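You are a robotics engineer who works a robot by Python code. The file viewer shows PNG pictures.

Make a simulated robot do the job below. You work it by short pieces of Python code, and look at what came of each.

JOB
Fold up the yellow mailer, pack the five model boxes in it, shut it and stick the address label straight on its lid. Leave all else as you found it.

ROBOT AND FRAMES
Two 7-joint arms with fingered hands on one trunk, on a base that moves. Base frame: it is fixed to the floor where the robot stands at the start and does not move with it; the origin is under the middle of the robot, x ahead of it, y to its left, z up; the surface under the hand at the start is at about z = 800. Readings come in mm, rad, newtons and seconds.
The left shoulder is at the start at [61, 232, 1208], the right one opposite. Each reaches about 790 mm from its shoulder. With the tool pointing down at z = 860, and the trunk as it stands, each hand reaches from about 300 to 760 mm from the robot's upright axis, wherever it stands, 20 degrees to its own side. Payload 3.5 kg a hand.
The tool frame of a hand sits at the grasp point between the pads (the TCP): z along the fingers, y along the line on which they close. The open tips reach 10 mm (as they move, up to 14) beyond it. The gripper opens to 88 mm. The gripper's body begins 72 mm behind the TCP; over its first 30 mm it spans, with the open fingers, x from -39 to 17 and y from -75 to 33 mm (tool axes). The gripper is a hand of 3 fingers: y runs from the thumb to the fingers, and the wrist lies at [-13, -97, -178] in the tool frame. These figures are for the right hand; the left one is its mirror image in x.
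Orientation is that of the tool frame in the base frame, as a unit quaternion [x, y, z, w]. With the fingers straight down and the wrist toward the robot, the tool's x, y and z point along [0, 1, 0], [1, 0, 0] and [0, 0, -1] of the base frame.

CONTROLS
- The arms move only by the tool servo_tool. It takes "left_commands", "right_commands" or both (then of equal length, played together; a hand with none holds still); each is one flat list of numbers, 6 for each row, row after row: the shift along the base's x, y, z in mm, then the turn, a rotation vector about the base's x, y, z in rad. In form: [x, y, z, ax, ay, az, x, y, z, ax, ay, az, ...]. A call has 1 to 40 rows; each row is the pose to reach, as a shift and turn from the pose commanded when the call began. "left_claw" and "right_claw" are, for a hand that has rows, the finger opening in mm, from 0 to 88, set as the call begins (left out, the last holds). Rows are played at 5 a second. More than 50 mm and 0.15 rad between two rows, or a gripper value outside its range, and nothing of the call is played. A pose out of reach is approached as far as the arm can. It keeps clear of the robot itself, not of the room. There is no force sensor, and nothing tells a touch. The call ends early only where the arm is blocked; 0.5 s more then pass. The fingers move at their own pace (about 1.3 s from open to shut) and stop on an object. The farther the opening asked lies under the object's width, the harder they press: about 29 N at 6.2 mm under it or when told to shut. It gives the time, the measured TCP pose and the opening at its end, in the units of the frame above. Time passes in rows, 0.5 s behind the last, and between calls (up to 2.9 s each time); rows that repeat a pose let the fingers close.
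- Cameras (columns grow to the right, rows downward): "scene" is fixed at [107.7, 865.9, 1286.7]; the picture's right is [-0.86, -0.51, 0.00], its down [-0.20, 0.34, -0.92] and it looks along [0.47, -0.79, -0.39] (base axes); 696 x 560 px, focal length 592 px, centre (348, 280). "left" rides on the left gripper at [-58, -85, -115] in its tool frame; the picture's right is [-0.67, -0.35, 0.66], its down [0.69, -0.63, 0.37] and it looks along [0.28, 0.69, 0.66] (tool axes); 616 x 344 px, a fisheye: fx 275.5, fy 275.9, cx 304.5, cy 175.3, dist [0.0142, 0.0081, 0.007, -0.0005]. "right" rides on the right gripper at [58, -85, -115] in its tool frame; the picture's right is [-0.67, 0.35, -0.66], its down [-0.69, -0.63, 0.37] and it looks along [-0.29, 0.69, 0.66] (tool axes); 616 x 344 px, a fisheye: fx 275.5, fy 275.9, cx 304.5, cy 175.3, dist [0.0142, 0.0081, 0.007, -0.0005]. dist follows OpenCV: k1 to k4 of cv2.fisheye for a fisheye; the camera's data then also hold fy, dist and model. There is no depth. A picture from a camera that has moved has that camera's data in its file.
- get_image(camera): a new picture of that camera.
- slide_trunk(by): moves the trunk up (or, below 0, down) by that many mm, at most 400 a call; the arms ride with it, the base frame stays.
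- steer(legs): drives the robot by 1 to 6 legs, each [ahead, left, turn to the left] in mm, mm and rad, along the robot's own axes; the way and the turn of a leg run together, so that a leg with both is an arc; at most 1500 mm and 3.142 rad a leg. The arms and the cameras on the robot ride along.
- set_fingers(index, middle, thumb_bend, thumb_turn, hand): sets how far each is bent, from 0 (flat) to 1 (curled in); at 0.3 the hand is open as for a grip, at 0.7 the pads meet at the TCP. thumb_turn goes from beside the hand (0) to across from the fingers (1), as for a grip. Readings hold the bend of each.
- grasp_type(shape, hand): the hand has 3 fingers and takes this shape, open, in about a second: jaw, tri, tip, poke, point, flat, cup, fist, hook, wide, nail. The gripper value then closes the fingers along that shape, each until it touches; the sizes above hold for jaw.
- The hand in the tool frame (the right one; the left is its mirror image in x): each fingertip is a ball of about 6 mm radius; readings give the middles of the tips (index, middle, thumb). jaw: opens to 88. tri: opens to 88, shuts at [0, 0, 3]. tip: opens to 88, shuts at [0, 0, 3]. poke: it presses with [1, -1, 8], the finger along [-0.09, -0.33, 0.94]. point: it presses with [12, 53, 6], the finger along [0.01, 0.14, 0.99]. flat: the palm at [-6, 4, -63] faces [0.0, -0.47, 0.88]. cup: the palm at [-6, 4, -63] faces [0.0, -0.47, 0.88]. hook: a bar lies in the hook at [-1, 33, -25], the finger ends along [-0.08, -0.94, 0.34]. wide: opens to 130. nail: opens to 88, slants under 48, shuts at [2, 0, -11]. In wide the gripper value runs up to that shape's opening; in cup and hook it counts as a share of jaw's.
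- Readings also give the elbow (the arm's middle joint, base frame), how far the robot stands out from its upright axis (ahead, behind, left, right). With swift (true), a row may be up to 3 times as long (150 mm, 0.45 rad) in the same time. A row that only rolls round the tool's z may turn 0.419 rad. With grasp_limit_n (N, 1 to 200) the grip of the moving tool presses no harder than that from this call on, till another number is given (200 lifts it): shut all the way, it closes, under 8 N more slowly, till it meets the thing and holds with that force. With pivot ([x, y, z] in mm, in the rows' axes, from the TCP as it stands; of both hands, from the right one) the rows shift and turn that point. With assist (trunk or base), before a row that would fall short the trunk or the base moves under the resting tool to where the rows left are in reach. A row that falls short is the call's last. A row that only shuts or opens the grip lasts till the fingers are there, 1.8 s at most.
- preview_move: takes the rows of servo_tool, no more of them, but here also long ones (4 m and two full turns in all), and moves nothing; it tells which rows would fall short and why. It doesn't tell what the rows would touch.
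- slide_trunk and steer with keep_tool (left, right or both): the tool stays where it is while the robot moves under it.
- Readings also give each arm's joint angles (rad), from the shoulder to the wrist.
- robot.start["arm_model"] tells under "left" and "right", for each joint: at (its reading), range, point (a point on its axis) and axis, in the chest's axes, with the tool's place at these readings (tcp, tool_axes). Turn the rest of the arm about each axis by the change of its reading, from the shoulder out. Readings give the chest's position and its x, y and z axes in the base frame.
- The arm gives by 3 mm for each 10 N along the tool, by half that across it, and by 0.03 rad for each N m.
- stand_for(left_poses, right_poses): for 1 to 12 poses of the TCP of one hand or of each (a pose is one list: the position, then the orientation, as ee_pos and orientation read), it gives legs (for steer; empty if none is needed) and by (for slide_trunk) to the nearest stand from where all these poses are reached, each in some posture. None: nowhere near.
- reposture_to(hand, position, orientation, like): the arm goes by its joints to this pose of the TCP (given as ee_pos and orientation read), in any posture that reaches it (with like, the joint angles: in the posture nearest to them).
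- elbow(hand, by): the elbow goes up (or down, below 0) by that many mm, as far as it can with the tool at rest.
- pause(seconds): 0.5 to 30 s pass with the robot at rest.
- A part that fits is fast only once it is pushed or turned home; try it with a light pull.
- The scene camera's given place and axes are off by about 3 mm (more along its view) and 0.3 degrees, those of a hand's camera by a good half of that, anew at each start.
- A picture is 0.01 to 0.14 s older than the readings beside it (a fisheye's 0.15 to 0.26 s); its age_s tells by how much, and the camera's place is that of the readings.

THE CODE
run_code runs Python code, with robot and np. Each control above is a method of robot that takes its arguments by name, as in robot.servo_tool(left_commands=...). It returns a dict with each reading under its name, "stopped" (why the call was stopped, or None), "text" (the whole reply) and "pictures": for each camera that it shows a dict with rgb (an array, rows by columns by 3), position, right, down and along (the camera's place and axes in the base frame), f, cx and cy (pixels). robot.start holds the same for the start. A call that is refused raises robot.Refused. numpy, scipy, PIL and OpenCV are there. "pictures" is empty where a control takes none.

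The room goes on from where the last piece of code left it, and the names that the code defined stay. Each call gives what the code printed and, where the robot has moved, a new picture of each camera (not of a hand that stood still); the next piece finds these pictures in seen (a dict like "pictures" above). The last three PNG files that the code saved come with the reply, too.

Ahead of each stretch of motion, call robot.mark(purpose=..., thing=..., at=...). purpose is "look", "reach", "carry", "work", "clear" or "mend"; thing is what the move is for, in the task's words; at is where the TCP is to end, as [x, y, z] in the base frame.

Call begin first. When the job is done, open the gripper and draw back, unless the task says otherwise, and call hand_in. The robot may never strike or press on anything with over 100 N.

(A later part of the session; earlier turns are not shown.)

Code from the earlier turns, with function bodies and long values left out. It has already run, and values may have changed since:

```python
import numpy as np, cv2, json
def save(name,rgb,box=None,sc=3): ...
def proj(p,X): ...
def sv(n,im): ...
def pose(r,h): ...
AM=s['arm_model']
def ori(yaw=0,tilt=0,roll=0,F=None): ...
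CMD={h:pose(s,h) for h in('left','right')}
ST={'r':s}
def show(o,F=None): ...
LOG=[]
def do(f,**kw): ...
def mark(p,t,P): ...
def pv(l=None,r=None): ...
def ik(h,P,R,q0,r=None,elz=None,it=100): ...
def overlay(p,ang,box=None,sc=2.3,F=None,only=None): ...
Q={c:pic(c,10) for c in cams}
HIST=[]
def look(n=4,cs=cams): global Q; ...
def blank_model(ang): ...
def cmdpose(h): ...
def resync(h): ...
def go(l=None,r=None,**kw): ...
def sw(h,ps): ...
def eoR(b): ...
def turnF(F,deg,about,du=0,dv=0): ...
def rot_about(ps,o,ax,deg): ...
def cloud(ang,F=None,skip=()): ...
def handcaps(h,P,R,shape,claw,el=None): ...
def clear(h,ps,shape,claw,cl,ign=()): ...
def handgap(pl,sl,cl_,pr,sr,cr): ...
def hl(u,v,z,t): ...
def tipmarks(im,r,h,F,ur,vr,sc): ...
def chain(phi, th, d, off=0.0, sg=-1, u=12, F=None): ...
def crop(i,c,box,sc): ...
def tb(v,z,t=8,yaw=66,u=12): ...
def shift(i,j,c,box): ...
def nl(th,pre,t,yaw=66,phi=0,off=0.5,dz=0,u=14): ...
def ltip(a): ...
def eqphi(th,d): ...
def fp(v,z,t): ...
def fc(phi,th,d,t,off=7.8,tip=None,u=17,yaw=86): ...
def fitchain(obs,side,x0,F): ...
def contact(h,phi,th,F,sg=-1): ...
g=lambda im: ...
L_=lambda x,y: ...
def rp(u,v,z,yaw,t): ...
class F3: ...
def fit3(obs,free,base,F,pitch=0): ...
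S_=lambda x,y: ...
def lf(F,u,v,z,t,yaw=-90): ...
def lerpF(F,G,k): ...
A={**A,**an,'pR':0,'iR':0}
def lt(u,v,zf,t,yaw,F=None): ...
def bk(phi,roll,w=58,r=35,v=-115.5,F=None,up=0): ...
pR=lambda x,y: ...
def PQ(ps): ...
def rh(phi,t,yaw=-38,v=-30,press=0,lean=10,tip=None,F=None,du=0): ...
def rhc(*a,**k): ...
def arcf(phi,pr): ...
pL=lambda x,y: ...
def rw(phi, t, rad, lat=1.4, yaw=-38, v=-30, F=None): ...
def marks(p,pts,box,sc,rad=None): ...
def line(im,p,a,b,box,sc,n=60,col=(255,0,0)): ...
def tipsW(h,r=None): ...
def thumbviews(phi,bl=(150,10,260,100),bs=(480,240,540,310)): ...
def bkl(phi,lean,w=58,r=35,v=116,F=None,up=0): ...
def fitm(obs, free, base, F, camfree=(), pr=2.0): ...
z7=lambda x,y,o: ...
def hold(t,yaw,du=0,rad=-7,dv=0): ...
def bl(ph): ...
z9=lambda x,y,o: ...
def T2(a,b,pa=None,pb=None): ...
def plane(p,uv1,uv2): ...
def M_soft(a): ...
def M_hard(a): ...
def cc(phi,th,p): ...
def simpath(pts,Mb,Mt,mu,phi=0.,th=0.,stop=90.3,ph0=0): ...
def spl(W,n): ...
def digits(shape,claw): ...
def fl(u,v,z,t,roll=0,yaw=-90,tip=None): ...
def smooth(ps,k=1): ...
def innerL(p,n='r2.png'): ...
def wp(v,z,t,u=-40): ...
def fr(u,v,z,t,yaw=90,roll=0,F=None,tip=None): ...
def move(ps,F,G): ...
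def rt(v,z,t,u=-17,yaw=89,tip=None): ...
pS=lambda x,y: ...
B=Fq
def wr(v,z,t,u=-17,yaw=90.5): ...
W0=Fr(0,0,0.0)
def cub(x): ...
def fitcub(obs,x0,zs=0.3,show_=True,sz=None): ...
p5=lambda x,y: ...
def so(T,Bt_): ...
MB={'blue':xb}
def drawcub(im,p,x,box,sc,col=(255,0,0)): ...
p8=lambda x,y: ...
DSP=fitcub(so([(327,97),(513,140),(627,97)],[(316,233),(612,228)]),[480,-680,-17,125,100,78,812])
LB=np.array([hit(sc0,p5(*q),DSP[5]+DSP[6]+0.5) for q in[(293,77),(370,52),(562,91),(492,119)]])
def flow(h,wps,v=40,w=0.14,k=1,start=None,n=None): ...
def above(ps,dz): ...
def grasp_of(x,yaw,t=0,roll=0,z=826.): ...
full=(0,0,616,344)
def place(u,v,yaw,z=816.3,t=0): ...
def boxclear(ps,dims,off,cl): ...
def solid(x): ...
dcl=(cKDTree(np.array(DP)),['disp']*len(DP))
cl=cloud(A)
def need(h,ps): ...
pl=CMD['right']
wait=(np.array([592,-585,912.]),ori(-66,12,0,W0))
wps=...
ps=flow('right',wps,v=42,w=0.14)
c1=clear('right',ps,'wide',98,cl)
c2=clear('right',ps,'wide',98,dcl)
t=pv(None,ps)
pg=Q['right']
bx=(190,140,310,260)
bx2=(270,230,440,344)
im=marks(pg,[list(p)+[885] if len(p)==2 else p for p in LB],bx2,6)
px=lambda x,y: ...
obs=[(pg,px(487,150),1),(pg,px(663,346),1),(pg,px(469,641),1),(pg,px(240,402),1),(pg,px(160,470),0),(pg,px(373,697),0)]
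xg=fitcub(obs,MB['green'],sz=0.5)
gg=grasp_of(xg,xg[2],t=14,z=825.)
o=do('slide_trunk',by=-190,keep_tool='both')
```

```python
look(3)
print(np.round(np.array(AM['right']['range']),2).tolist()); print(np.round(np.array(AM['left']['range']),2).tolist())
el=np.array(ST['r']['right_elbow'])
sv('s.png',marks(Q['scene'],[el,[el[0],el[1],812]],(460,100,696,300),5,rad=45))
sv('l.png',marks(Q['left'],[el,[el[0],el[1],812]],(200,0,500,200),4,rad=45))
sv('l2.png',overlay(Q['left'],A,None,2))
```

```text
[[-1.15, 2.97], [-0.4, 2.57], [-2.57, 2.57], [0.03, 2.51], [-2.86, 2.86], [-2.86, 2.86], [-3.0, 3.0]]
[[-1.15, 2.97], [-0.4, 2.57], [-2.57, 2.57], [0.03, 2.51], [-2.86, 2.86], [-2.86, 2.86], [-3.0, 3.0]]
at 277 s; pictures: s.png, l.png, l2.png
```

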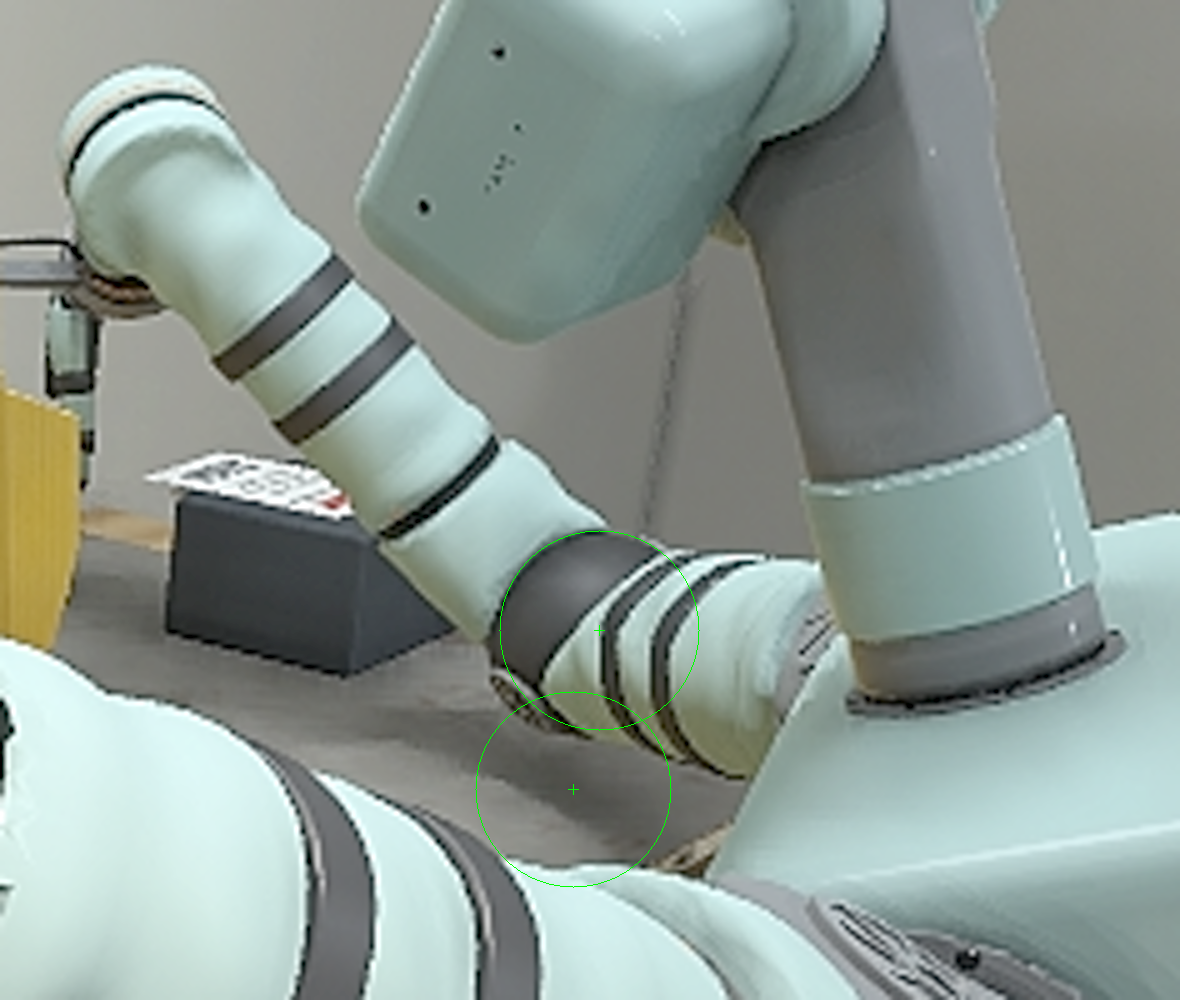

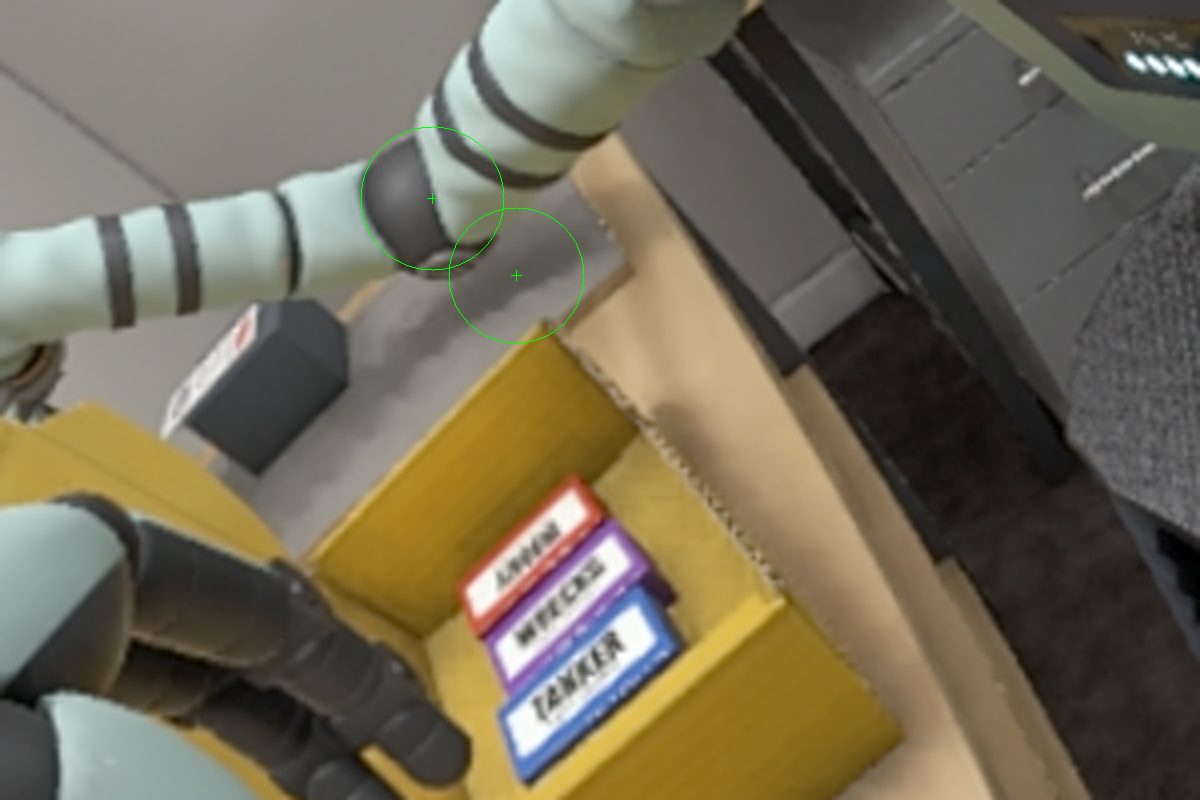

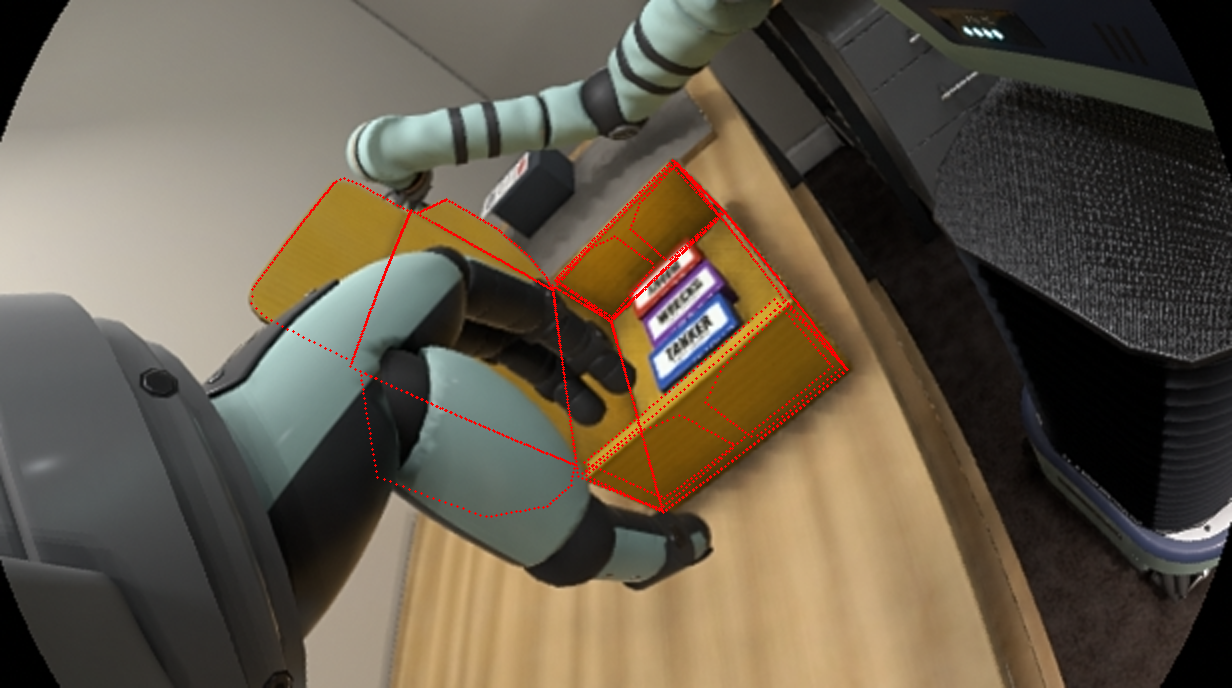

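```python
for h in('left','right'): 
    P,R=pose(ST['r'],h); d=cmdpose(h); print(h,np.round(d,1)); resync(h)
gg=grasp_of(xg,xg[2],t=12,z=825.)
ps=flow('right',[above(gg,62),above(gg,14)],v=36,w=0.12)+[gg]
print(np.round([p[0] for p in ps])); print(clear('right',ps,'wide',98,dcl)); print(sw('right',ps)); print(pv(None,ps))
q=np.array(ST['r']['right_joint angles'])
for P,R in ps:
    q,ok,pts=ik('right',P,R,q); print(ok,np.round(q,2),np.round(pts[3]))
```

```text
left [ 0.3  1.9 -2.7]
right [ 0.1  0.3 -0.5]
[[ 600. -613.  911.]
 [ 612. -637.  901.]
 [ 622. -657.  888.]
 [ 628. -668.  866.]
 [ 629. -670.  839.]
 [ 629. -670.  825.]]
[(59, 'md1', 'disp'), (62, 'th1', 'disp'), (52, 'th2', 'disp'), (45, 'th3', 'disp'), (36, 'palm2', 'disp'), (27, 'palm2', 'disp')]
[484. 508. 528. 537. 538. 537.]
every row is in reach
True [ 1.02  1.19  0.15  1.42  1.03 -2.22  1.67] [ 302. -484.  899.]
True [ 1.07  1.21  0.08  1.27  0.95 -2.08  1.59] [ 309. -482.  909.]
True [ 1.12  1.21  0.01  1.13  0.88 -1.95  1.53] [ 316. -479.  915.]
True [ 1.12  1.2  -0.02  1.07  0.84 -1.86  1.51] [ 318. -477.  912.]
True [ 1.07  1.18 -0.03  1.06  0.81 -1.79  1.53] [ 313. -477.  901.]
True [ 1.05  1.18 -0.04  1.06  0.8  -1.77  1.54] [ 311. -477.  895.]
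at 277 s; pictures: scene
```

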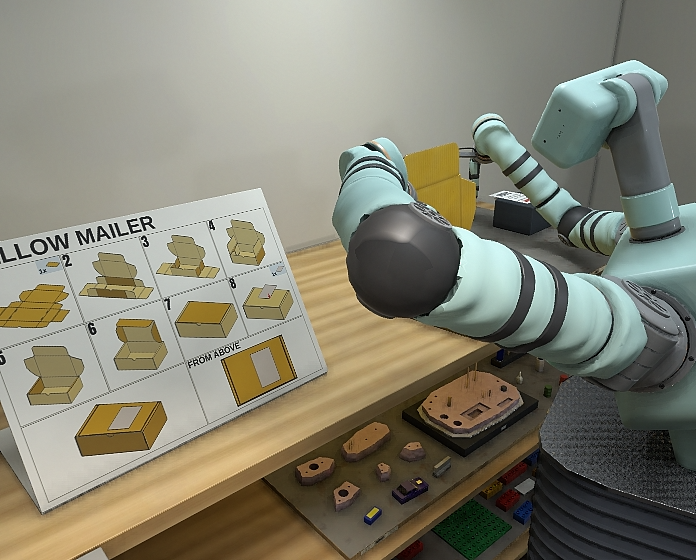

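```python
gg=grasp_of(xg,xg[2],t=3,z=825.)
mark('reach','green model box',gg[0])
o=robot.elbow(hand='right',by=70); ST['r']=o; print(o['stopped'],o['right_elbow'],o['right_joint angles'],o['right_ee_pos']); resync('right')
ps=flow('right',[above(gg,62),above(gg,14)],v=36,w=0.12)+[gg]
c=clear('right',ps,'wide',98,dcl); t=pv(None,ps); print(c,sw('right',ps),t)
if o['stopped'] is None and 'every row' in t and min(x[0] for x in c)>20:
    o=go(None,ps,rc=98)
    look(3); im=marks(Q['right'],[],full,2); drawcub(im,Q['right'],xg,full,2); sv('r.png',im)
```

```text
None [258.7, -517.6, 960.2] [0.977, 1.491, -0.12, 1.555, 1.393, -2.162, 1.916] [588.9, -588.0, 920.9]
[(58, 'md1', 'disp'), (63, 'th1', 'disp'), (53, 'th2', 'disp'), (46, 'th3', 'disp'), (41, 'palm2', 'disp'), (32, 'palm2', 'disp')] [491. 522. 548. 560. 560. 559.] every row is in reach
t 280.5 stopped None
left tcp(box) [-26.3 232.4 167.8] err [ 1.  -0.8  1.8] [-0.   0.1 -0. ] w 43.6 wide [0.5, 0.51, 0.51, 1.0]
   tips tool [[-4.7, 28.3, 2.4], [9.3, 27.7, 2.9], [-0.2, -29.0, 2.5]] box [[-28.6, 203.9, 171.3], [-14.7, 205.6, 170.6], [-28.8, 260.2, 159.4]]
   q [2.45, 1.517, -1.665, 2.14, -0.796, 0.998, 2.107] elbow [289.4, 460.9, 1118.8]
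right tcp(box) [ 277.5 -490.8   26.5] err [-0.   0.3  1.5] [-0.   0.   0.3] w 93.5 wide [0.28, 0.27, 0.38, 0.97]
   tips tool [[5.5, 50.4, 2.0], [-9.5, 55.0, -0.4], [-0.3, -55.8, -1.4]] box [[304.9, -533.5, 27.2], [293.5, -544.2, 29.8], [252.4, -441.0, 25.0]]
   q [1.19, 1.283, -0.264, 0.92, 1.096, -1.772, 1.52] elbow [316.9, -484.0, 932.6]
chest [88.2, 0.7, 973.1] [-1.4, 4.1, 0.002]
at 281 s; pictures: scene, right, r.png
```

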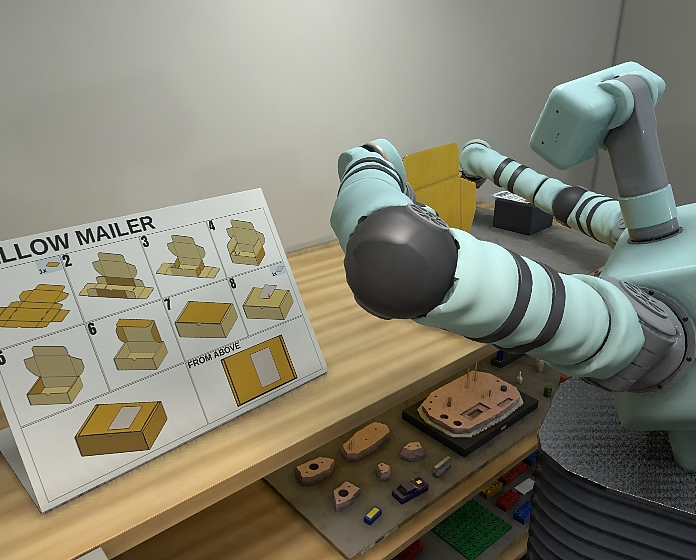

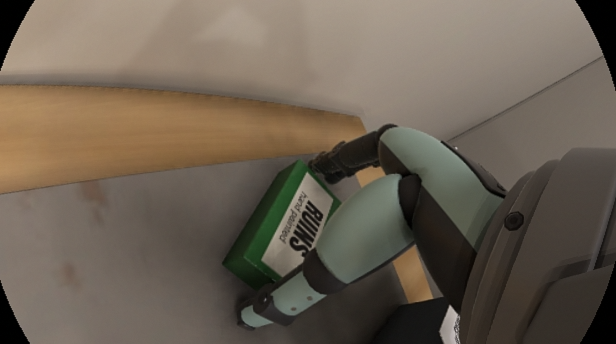

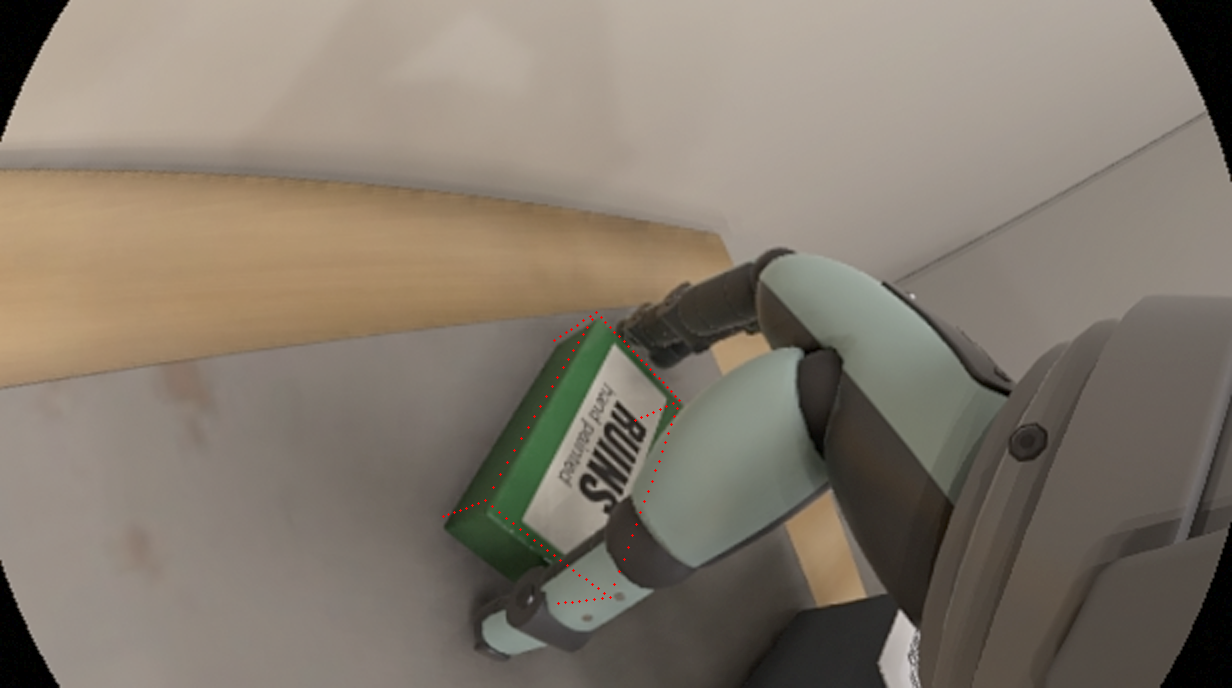

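```python
g0=CMD['right']
pl=place(0,-47,0,z=836.6,t=3)
wait=(np.array([578,-565,920.]),ori(-60,3,0,W0))
ps=flow('right',[above(g0,55),(np.array([612,-630,905.]),ori(-68,3,0,W0)),wait],v=42,w=0.14)
print(clear('right',ps,'wide',74,dcl),boxclear(ps,(41,74),-8,dcl),sw('right',ps))
o=go(None,[g0],rc=0,grasp_limit_n=12,quiet=True); print(o['right_grip_width'])
if 68<o['right_grip_width']<78:
    mark('carry','green model box',pl[0])
    o=go(None,ps)
    if not o['stopped']:
        o=do('slide_trunk',by=188,keep_tool='both'); print(o['trunk travel left (down, up)'])
```

```text
[(43, 'th3', 'disp'), (51, 'th2', 'disp'), (57, 'md1', 'disp'), (46, 'md1', 'disp'), (55, 'md1', 'disp')] [36, 35, 41, 49, 63] [558. 548. 525. 495. 464.]
83.0
at 282 s; pictures: scene, right
```

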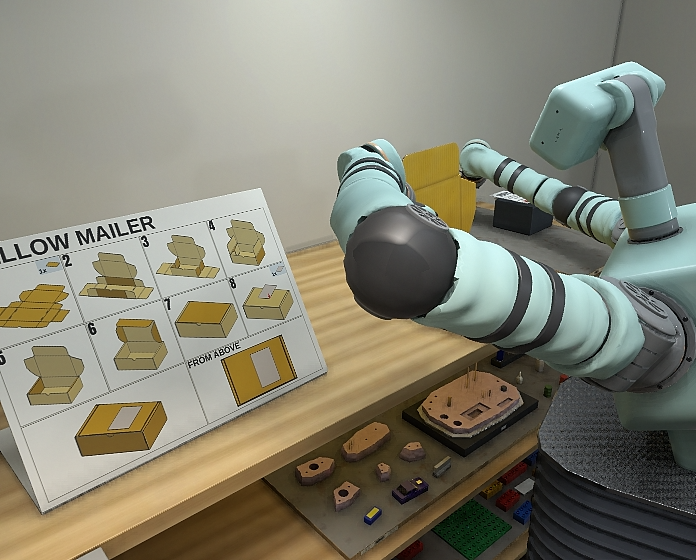

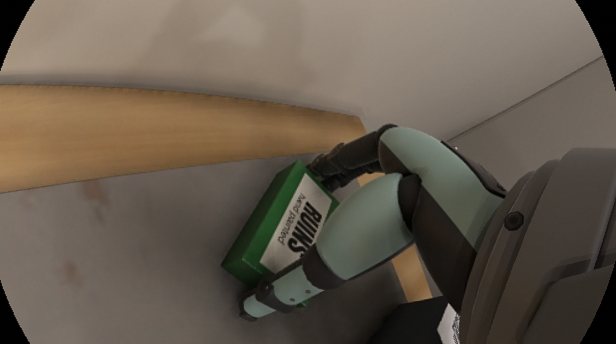

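```python
show(ST['r']); print(ST['r']['text'])
look(3)
bx=(200,130,400,344)
im=marks(Q['right'],tipsW('right'),bx,4,rad=6); drawcub(im,Q['right'],xg,bx,4); sv('r.png',im)
```

```text
t 281.6 stopped None
left tcp(box) [-26.6 231.2 166.5] err [ 0.7 -2.1  0.5] [-0.   0.1 -0. ] w 43.6 wide [0.5, 0.51, 0.51, 1.0]
   tips tool [[-4.7, 28.3, 2.4], [9.3, 27.7, 2.9], [-0.2, -29.0, 2.5]] box [[-28.9, 202.7, 170.0], [-15.0, 204.3, 169.3], [-29.1, 258.9, 158.1]]
   q [2.449, 1.517, -1.665, 2.138, -0.796, 1.0, 2.105] elbow [291.3, 461.4, 1117.2]
right tcp(box) [ 277.7 -490.6   26.2] err [0.1 0.5 1.2] [-0.1  0.2  0.2] w 83.0 wide [0.32, 0.38, 0.33, 0.97]
   tips tool [[4.9, 46.8, 2.7], [-8.1, 41.2, 3.8], [-0.1, -51.2, 1.4]] box [[303.0, -530.4, 25.9], [288.8, -531.2, 24.6], [254.9, -444.9, 22.1]]
   q [1.192, 1.281, -0.264, 0.918, 1.096, -1.772, 1.52] elbow [316.9, -484.0, 932.6]
chest [88.3, 0.6, 973.1] [-1.4, 4.1, 0.002]
clock: 281.6
left_ee_pos: [432.8, 88.9, 966.5]
left_orientation: [0.994, -0.031, -0.003, 0.103]
left_grip_width: 43.6
left_shape: wide
left_bend: [0.5, 0.51, 0.51, 1.0]
left_fingertips: [[-4.7, 28.3, 2.4], [9.3, 27.7, 2.9], [-0.2, -29.0, 2.5]]
left_joint angles: [2.449, 1.517, -1.665, 2.138, -0.796, 1.0, 2.105]
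left_elbow: [291.3, 461.4, 1117.2]
right_ee_pos: [628.9, -669.4, 826.2]
right_orientation: [0.987, 0.157, 0.002, 0.026]
right_grip_width: 83.0
right_shape: wide
right_bend: [0.32, 0.38, 0.33, 0.97]
right_fingertips: [[4.9, 46.8, 2.7], [-8.1, 41.2, 3.8], [-0.1, -51.2, 1.4]]
right_joint angles: [1.192, 1.281, -0.264, 0.918, 1.096, -1.772, 1.52]
right_elbow: [316.9, -484.0, 932.6]
right joints allow a turn about the tool's z of: [0.524, -1.222]
trunk travel left (down, up): [-72.0, 383.0]
robot x, y, heading: [-1.4, 4.1, 0.002]
stands out: [669.0, 244.0, 530.0, 732.0]
chest position: [88.3, 0.6, 973.1]
chest axes: [[0.9247, 0.0003, -0.3806], [0.0, 1.0, 0.0009], [0.3806, -0.0008, 0.9247]]
at 282 s; pictures: r.png
```

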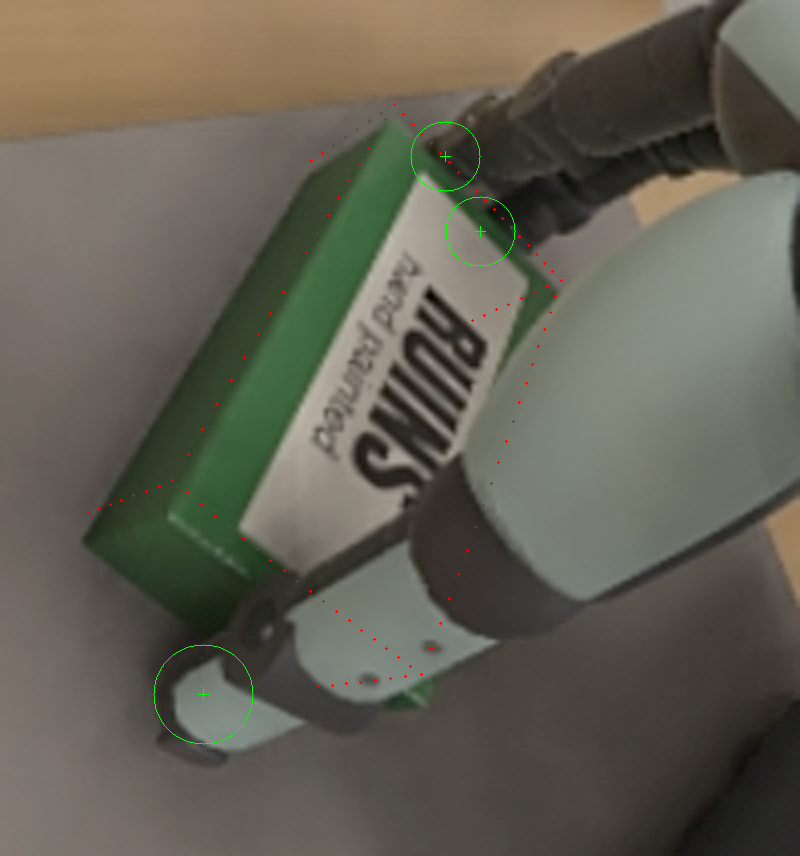

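```python
o=go(None,[g0],rc=0,grasp_limit_n=16)
look(3)
bx=(200,130,400,344)
im=marks(Q['right'],tipsW('right'),bx,4,rad=6); drawcub(im,Q['right'],xg,bx,4); sv('r.png',im)
```

```text
t 282.4 stopped None
left tcp(box) [-26.9 231.5 166.6] err [ 0.3 -1.8  0.6] [-0.   0.1 -0. ] w 43.6 wide [0.5, 0.51, 0.51, 1.0]
   tips tool [[-4.7, 28.3, 2.4], [9.3, 27.7, 2.9], [-0.2, -29.0, 2.5]] box [[-29.3, 203.0, 170.1], [-15.3, 204.7, 169.4], [-29.5, 259.3, 158.2]]
   q [2.449, 1.517, -1.665, 2.136, -0.794, 1.0, 2.103] elbow [291.3, 461.4, 1117.2]
right tcp(box) [ 277.  -491.    27.1] err [-0.6  0.1  2.1] [-0.1 -0.   0.1] w 77.1 wide [0.35, 0.4, 0.33, 0.98]
   tips tool [[4.6, 42.0, 5.3], [-10.2, 38.8, 3.5], [-0.6, -44.9, 2.9]] box [[299.8, -526.8, 24.1], [285.1, -530.4, 25.7], [256.6, -451.2, 21.8]]
   q [1.192, 1.281, -0.264, 0.92, 1.094, -1.772, 1.52] elbow [316.9, -484.0, 932.6]
chest [87.9, 1.0, 973.2] [-1.4, 4.1, 0.002]
at 282 s; pictures: scene, right, r.png
```

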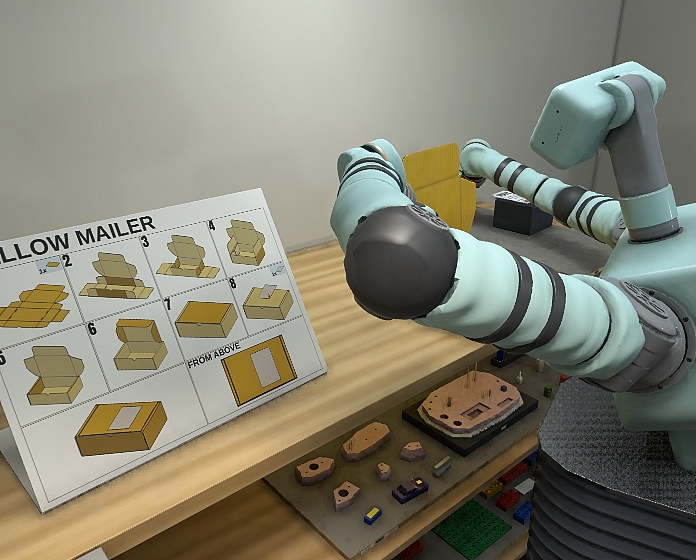

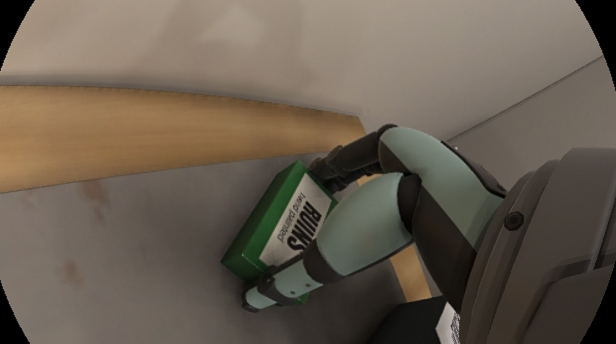

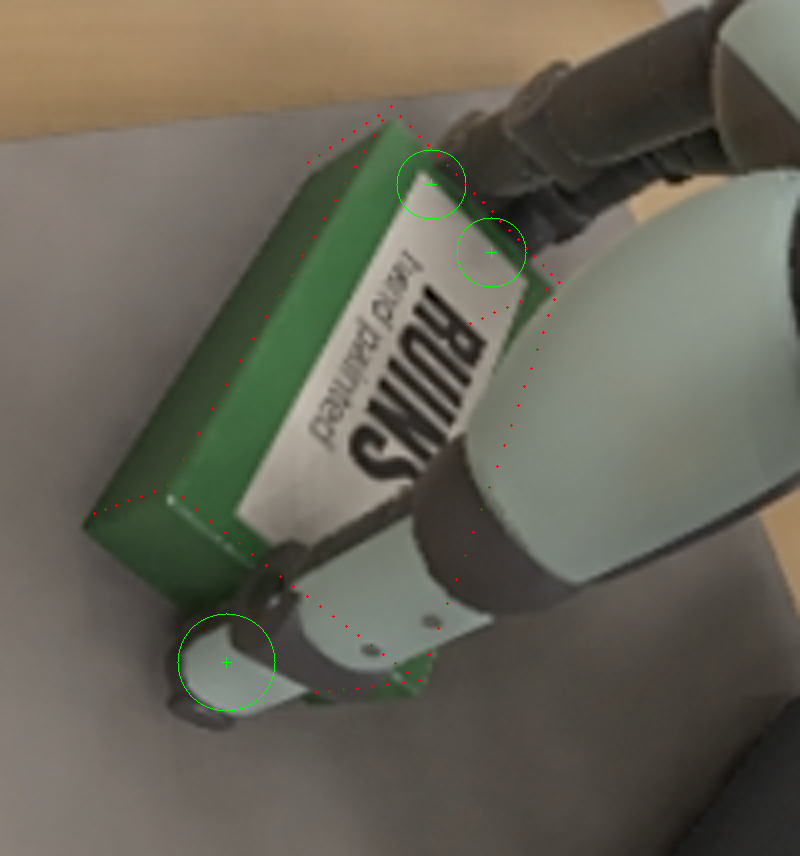

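```python
mark('carry','green model box',pl[0])
o=go(None,ps)
if not o['stopped'] and 68<o['right_grip_width']<79:
    o=do('slide_trunk',by=188,keep_tool='both'); print(o['trunk travel left (down, up)'])
```

```text
t 283.9 stopped None
left tcp(box) [-26.7 231.4 166.5] err [ 0.5 -1.8  0.5] [-0.   0.1 -0. ] w 43.6 wide [0.5, 0.51, 0.51, 1.0]
   tips tool [[-4.7, 28.3, 2.4], [9.3, 27.7, 2.9], [-0.2, -29.0, 2.5]] box [[-29.0, 203.0, 170.0], [-15.1, 204.6, 169.3], [-29.2, 259.2, 158.1]]
   q [2.45, 1.517, -1.665, 2.136, -0.794, 1.002, 2.103] elbow [291.3, 461.4, 1117.2]
right tcp(box) [ 212.1 -394.3  120.5] err [-0.1  0.4  0.5] [-0.5 -0.2 -0.1] w 74.2 wide [0.39, 0.41, 0.35, 0.98]
   tips tool [[4.9, 39.3, 4.5], [-8.6, 37.5, 2.2], [-0.2, -43.7, 2.5]] box [[240.4, -422.3, 118.4], [228.6, -429.1, 120.6], [185.0, -360.3, 115.3]]
   q [0.981, 1.513, -0.08, 1.55, 1.618, -2.217, 1.866] elbow [254.4, -514.2, 966.6]
chest [87.7, -1.2, 972.7] [-1.4, 4.1, 0.002]
t 287.4 stopped None
left tcp(box) [-26.6 231.5 166. ] err [ 0.6 -1.8 -0. ] [-0.1  0.2 -0. ] w 43.6 wide [0.5, 0.51, 0.51, 1.0]
   tips tool [[-4.7, 28.3, 2.4], [9.3, 27.7, 2.9], [-0.2, -29.0, 2.5]] box [[-28.9, 203.0, 169.5], [-15.0, 204.6, 168.9], [-29.1, 259.2, 157.6]]
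   q [1.676, 1.133, -1.801, 1.869, -0.679, 0.644, 1.658] elbow [289.8, 423.9, 1251.9]
right tcp(box) [ 213.2 -395.4  119.4] err [ 1.  -0.8 -0.6] [-0.   0.2 -0.2] w 73.5 wide [0.39, 0.41, 0.35, 0.98]
   tips tool [[3.9, 38.1, 5.8], [-9.1, 36.9, 4.0], [-0.2, -43.7, 2.5]] box [[239.9, -423.2, 115.5], [228.9, -430.2, 117.3], [186.1, -361.4, 114.7]]
   q [0.764, 1.038, -0.401, 1.162, 0.969, -1.609, 1.63] elbow [225.2, -468.6, 1082.1]
chest [5.2, -0.4, 1183.8] [-1.4, 4.1, 0.002]
[-260.0, 195.0]
at 287 s; pictures: scene, right
```

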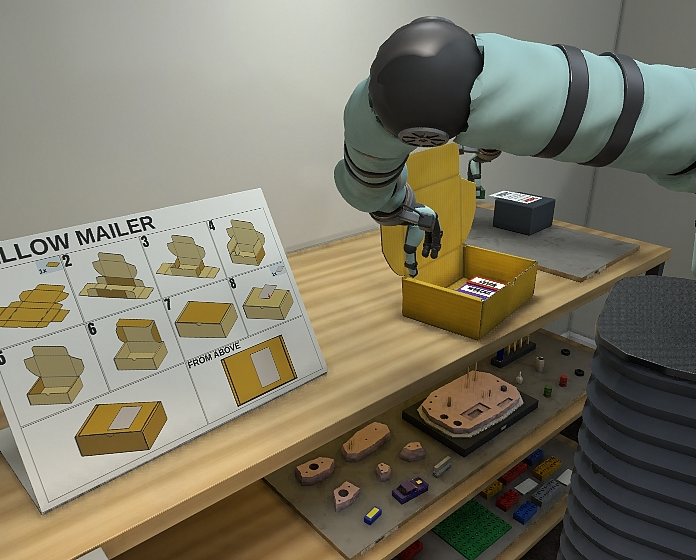

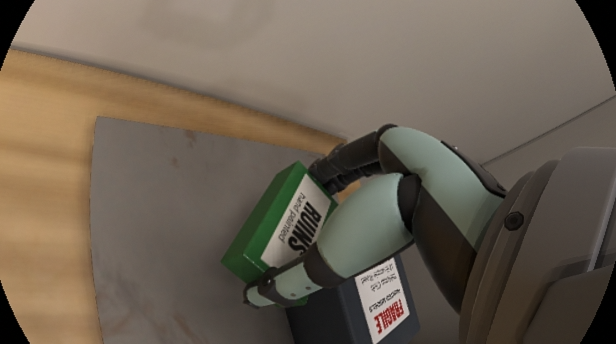

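```python
pl=place(1,-47,0,z=837.2,t=3)
wps=[(np.array([478,-440,922.]),ori(-34,3,0,W0)),(B.w(-8,-160,126),ori(-10,3,0,B)),(B.w(-2,-58,120),pl[1]),above(pl,50),above(pl,12)]
ps=flow('right',wps,v=42,w=0.14)+[above(pl,3),pl]
c1=[c for c in clear('right',ps,'wide',74,cl)]; c2=boxclear(ps,(41,74),-8,cl)
print(c1,c2)
if min(c[0] for c in c1)>=10 and min(c2)>=10:
    o=go(None,ps)
    look(3); save('l.png',Q['left']['rgb'],(260,60,440,270),4)
```

```text
[(92, 'cam', 'wR'), (57, 'cam', 'wR'), (41, 'cam', 'wR'), (53, 'cam', 'wR'), (66, 'palm1', 'wR'), (43, 'ix2', 'wR'), (26, 'ix1', 'wR'), (32, 'ix1', 'wR'), (35, 'ix1', 'wR'), (31, 'ix1', 'lid'), (24, 'th1', 'f'), (22, 'md1', 'b'), (22, 'md1', 'b'), (22, 'md1', 'b')] [174, 136, 103, 78, 62, 39, 33, 49, 53, 48, 41, 40, 40, 40]
t 290.6 stopped None
left tcp(box) [-26.6 233.5 167.4] err [0.6 0.2 1.4] [-0.1  0.2 -0. ] w 43.6 wide [0.5, 0.51, 0.51, 1.0]
   tips tool [[-4.7, 28.3, 2.4], [9.3, 27.7, 2.9], [-0.2, -29.0, 2.5]] box [[-28.9, 205.0, 170.9], [-15.0, 206.7, 170.3], [-29.1, 261.2, 159.0]]
   q [1.674, 1.129, -1.801, 1.868, -0.677, 0.642, 1.656] elbow [291.5, 422.8, 1252.4]
right tcp(box) [  0.4 -44.3  39.8] err [-0.6  2.7  2.6] [-0.1 -0.4 -0.1] w 73.2 wide [0.4, 0.42, 0.35, 0.98]
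   tips tool [[4.9, 38.2, 5.8], [-9.1, 36.9, 4.0], [0.5, -45.2, 3.0]] box [[38.9, -39.5, 36.3], [37.4, -53.5, 38.0], [-44.6, -43.8, 34.1]]
   q [0.476, 0.829, -0.806, 2.215, 0.744, -1.834, 1.838] elbow [173.3, -434.9, 989.0]
chest [2.7, 0.2, 1183.3] [-1.4, 4.1, 0.002]
at 291 s; pictures: scene, right, l.png
```

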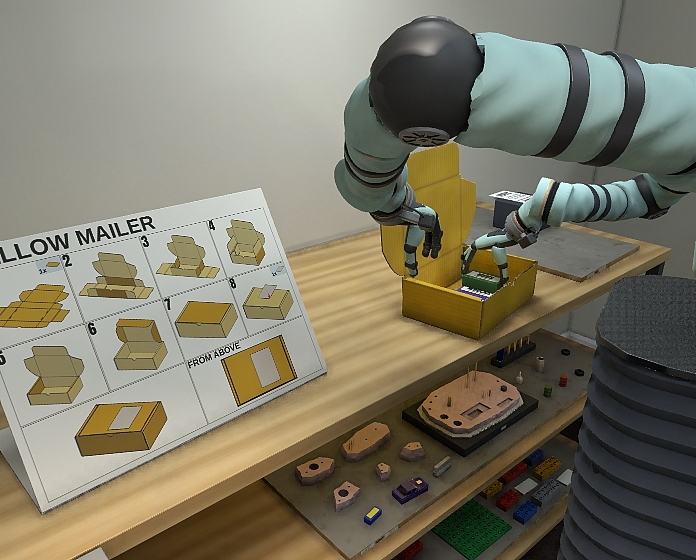

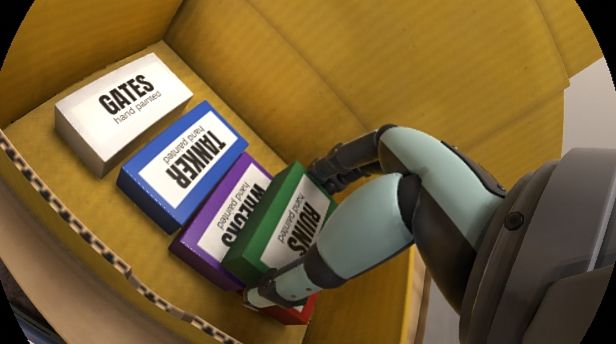

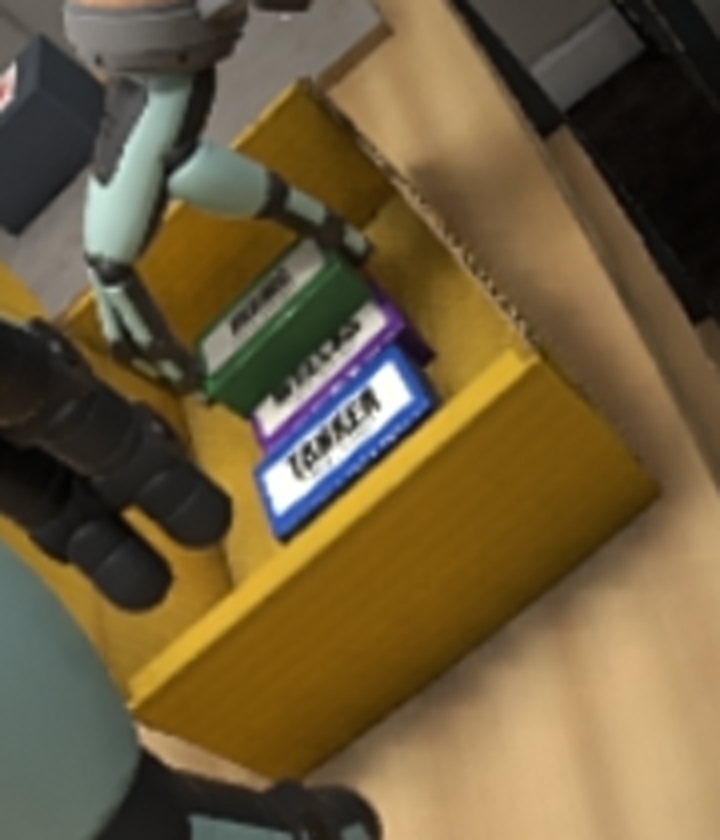

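```python
m=blank_model({**A,'b':90,'lid':0})
for k in('b','lid','t','wL','wR','f','iL','pL','sL'): print(k,np.round(m[k],1).tolist())
s0=HIST[0][1]['scene'] if 'scene' in HIST[0][1] else None
save('card.png',Q['scene']['rgb'],(0,290,310,480),4)
```

```text
b [[77.0, -115.5, 1.0], [77.0, -115.5, 73.5], [77.0, 115.5, 73.5], [77.0, 115.5, 1.0]]
lid [[77.0, -106.5, 73.5], [77.0, -106.5, 222.0], [77.0, 106.5, 222.0], [77.0, 106.5, 73.5]]
t [[77.0, -102.0, 222.0], [77.0, -101.0, 274.0], [77.0, -96.0, 285.0], [77.0, -85.0, 289.0], [77.0, 85.0, 289.0], [77.0, 96.0, 285.0], [77.0, 101.0, 274.0], [77.0, 102.0, 222.0]]
wL [[77.0, 106.5, 75.0], [77.0, 125.0, 80.0], [77.0, 148.0, 99.0], [77.0, 169.0, 137.0], [77.0, 169.0, 194.5], [77.0, 106.5, 216.0]]
wR [[77.0, -106.5, 75.0], [77.0, -125.0, 80.0], [77.0, -148.0, 99.0], [77.0, -169.0, 137.0], [77.0, -169.0, 194.5], [77.0, -106.5, 216.0]]
f [[-77.0, -115.5, 1.0], [-78.3, -115.5, 73.5], [-78.3, 115.5, 73.5], [-77.0, 115.5, 1.0]]
iL [[-74.0, 110.5, 74.5], [-71.0, 110.5, 4.0], [71.0, 110.5, 4.0], [74.0, 110.5, 74.5]]
pL [[-74.0, 117.5, 74.5], [-74.0, 110.5, 74.5], [74.0, 110.5, 74.5], [74.0, 117.5, 74.5]]
sL [[-77.0, 117.5, 1.0], [-77.0, 117.5, 74.5], [77.0, 117.5, 74.5], [77.0, 117.5, 1.0]]
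at 291 s; pictures: card.png
```

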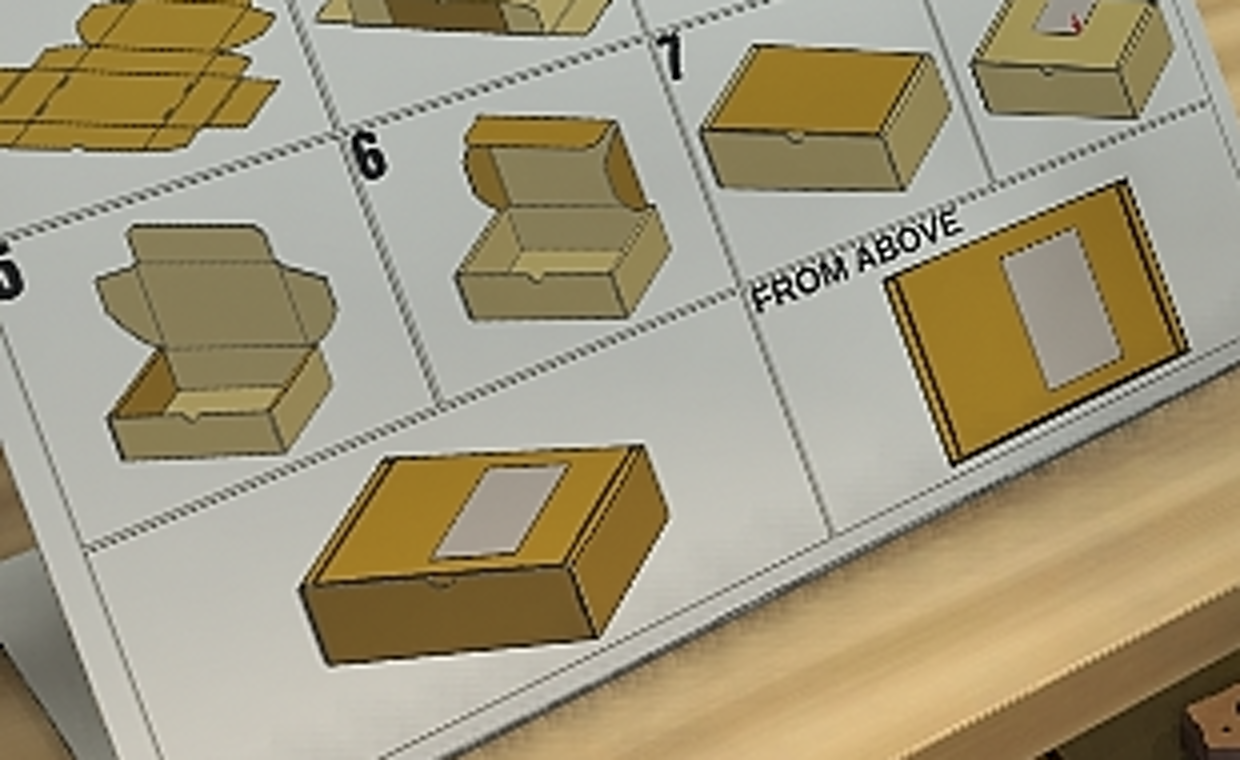

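```python
def drawhand(p,h,ps,shape,claw,box,sc,im=None,names=None):
    im=marks(p,[],box,sc) if im is None else im
    for n,(a,b,rd) in handcaps(h,ps[0],ps[1],shape,claw).items():
        if names and not any(n.startswith(x) for x in names): continue
        pts=[]
        for X in (a,b):
            q=(proj(p,X)-box[:2]+.5)*sc-.5; q2=(proj(p,X+rd*np.array(p['right']))-box[:2]+.5)*sc-.5
            c=tuple(int(round(z)) for z in q); pts.append(c); cv2.circle(im,c,int(np.linalg.norm(q2-q)),(255,0,0),1)
        cv2.line(im,pts[0],pts[1],(255,0,0),1)
    return im
sv('l.png',drawhand(Q['left'],'right',pose(ST['r'],'right'),'wide',73,(265,50,365,170),8,names=['ix','th','palm','md']))
sv('s.png',drawhand(Q['scene'],'left',pose(ST['r'],'left'),'wide',44,(385,195,465,285),10,names=['ix','th','palm','md']))
xs=[(np.array(o[h+'_fingertips'])[:,0]*(1 if h=='right' else -1),h,o['clock'],o[h+'_shape']) for o in LOG for h in('left','right') if o[h+'_shape'] in('jaw','wide')]
xs.sort(key=lambda a:-np.abs(a[0]-[5,-9,0]).max()); print(xs[:8])
```

```text
[(array([ 5.8, -9.8,  8.3]), 'right', 159.2, 'wide'), (array([  5.1, -12.2,   0.5]), 'left', 205.8, 'wide'), (array([ 4.6, -8.1,  3.1]), 'left', 139.9, 'wide'), (array([  7.3, -11.4,  -1.3]), 'left', 204.5, 'wide'), (array([ 4.9, -7.9,  2.3]), 'right', 200.3, 'wide'), (array([ 4.6, -9.3,  2.2]), 'left', 147.4, 'wide'), (array([  5.4, -11.1,  -0.3]), 'right', 58.5, 'jaw'), (array([  5.4, -10.8,   0.5]), 'right', 53.0, 'jaw')]
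at 291 s; pictures: l.png, s.png
```

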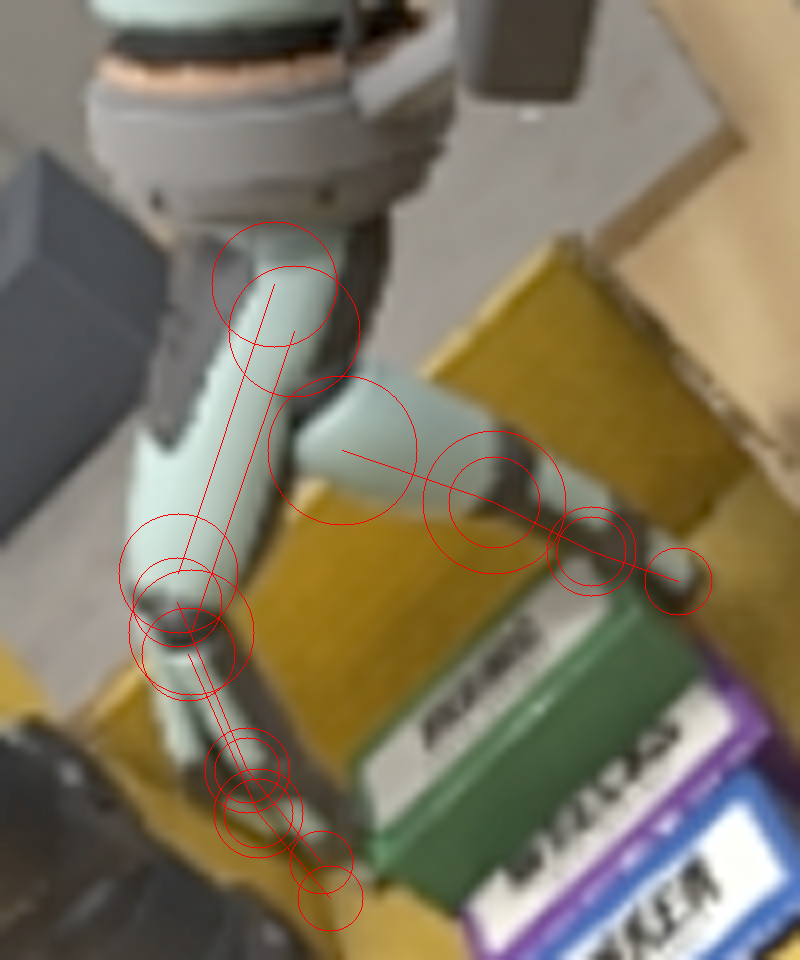

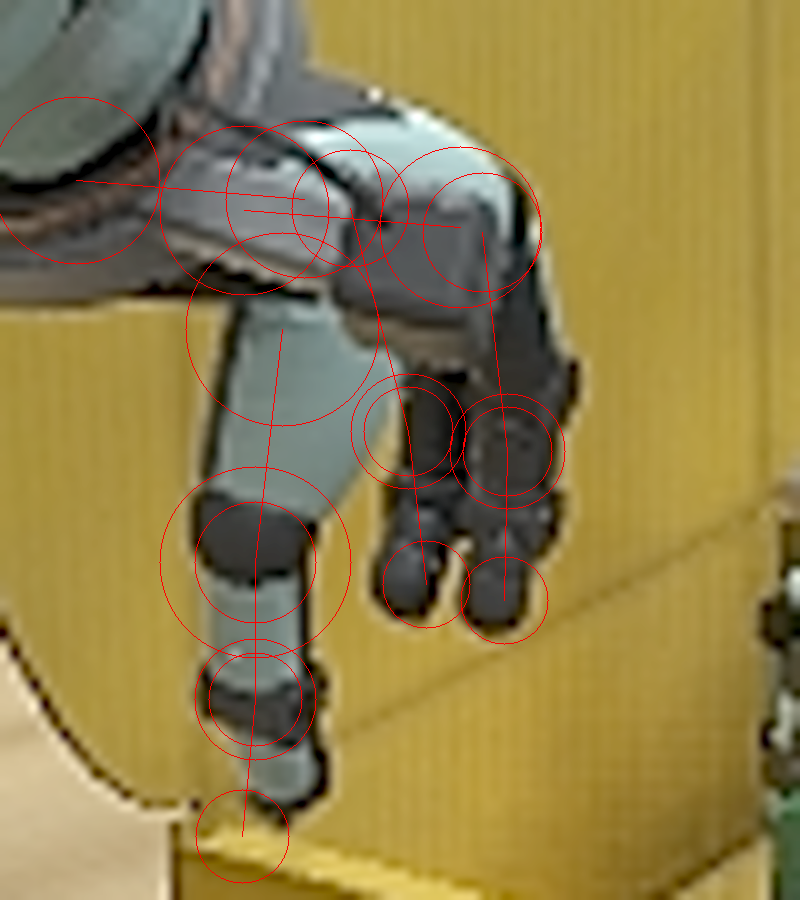

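```python
c=[]
for i,(r,raw) in enumerate(HIST):
    for h in('left','right'):
        P,R=pose(r,h); X=P+R@np.array([0,10,-30.])
        for cam in raw:
            if cam==h: continue
            p=raw[cam]; d=X-np.array(p['position']); D=np.linalg.norm(d); uv=proj(p,X)
            H,Wd=p['rgb'].shape[:2]
            if 0<uv[0]<Wd and 0<uv[1]<H and d@np.array(p['along'])>0 and r[h+'_grip_width']<62 and r[h+'_shape'] in('jaw','wide'):
                c.append((round(abs(d@R[:,0])/D,2),round(p['f']/D,2),i,h,cam,r[h+'_grip_width'],r[h+'_shape'],np.round(uv).tolist(),r['clock']))
c.sort(reverse=True)
for x in c[:25]: print(x)
```

```text
(np.float64(0.9), np.float64(0.5), 9, 'right', 'scene', 58.7, 'jaw', [499.0, 259.0], 77.9)
(np.float64(0.89), np.float64(0.5), 10, 'right', 'scene', 12.7, 'jaw', [495.0, 260.0], 81.2)
(np.float64(0.79), np.float64(0.46), 11, 'right', 'scene', 57.8, 'jaw', [474.0, 211.0], 84.4)
(np.float64(0.42), np.float64(0.84), 42, 'right', 'left', 48.8, 'wide', [101.0, 93.0], 162.1)
(np.float64(0.42), np.float64(0.66), 88, 'left', 'scene', 43.6, 'wide', [427.0, 240.0], 290.6)
(np.float64(0.42), np.float64(0.66), 87, 'left', 'scene', 43.6, 'wide', [428.0, 240.0], 282.4)
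(np.float64(0.42), np.float64(0.66), 86, 'left', 'scene', 43.6, 'wide', [428.0, 240.0], 281.6)
(np.float64(0.42), np.float64(0.66), 85, 'left', 'scene', 43.6, 'wide', [427.0, 239.0], 280.5)
(np.float64(0.42), np.float64(0.66), 84, 'left', 'scene', 43.6, 'wide', [428.0, 239.0], 277.2)
(np.float64(0.42), np.float64(0.66), 83, 'left', 'scene', 43.6, 'wide', [427.0, 240.0], 272.8)
(np.float64(0.42), np.float64(0.66), 82, 'left', 'scene', 43.6, 'wide', [426.0, 240.0], 263.3)
(np.float64(0.42), np.float64(0.66), 81, 'left', 'scene', 43.6, 'wide', [427.0, 240.0], 253.3)
(np.float64(0.42), np.float64(0.66), 80, 'left', 'scene', 43.6, 'wide', [427.0, 240.0], 253.3)
(np.float64(0.42), np.float64(0.66), 79, 'left', 'scene', 43.6, 'wide', [427.0, 241.0], 248.3)
(np.float64(0.42), np.float64(0.66), 78, 'left', 'scene', 43.6, 'wide', [428.0, 241.0], 242.3)
(np.float64(0.42), np.float64(0.66), 77, 'left', 'scene', 43.6, 'wide', [427.0, 240.0], 236.7)
(np.float64(0.42), np.float64(0.66), 76, 'left', 'scene', 43.6, 'wide', [428.0, 240.0], 231.4)
(np.float64(0.41), np.float64(0.53), 77, 'right', 'scene', 36.1, 'wide', [466.0, 287.0], 236.7)
(np.float64(0.41), np.float64(0.49), 42, 'right', 'scene', 48.8, 'wide', [447.0, 216.0], 162.1)
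(np.float64(0.36), np.float64(0.57), 75, 'left', 'scene', 9.1, 'wide', [466.0, 305.0], 228.5)
(np.float64(0.36), np.float64(0.57), 74, 'left', 'scene', 9.1, 'wide', [466.0, 305.0], 227.4)
(np.float64(0.36), np.float64(0.57), 73, 'left', 'scene', 9.1, 'wide', [466.0, 305.0], 226.0)
(np.float64(0.36), np.float64(0.57), 72, 'left', 'scene', 9.0, 'wide', [467.0, 304.0], 223.4)
(np.float64(0.36), np.float64(0.57), 71, 'left', 'scene', 9.0, 'wide', [466.0, 304.0], 220.3)
(np.float64(0.36), np.float64(0.57), 70, 'left', 'scene', 9.0, 'wide', [467.0, 305.0], 219.2)
at 291 s; pictures: none, as the robot has not moved
```

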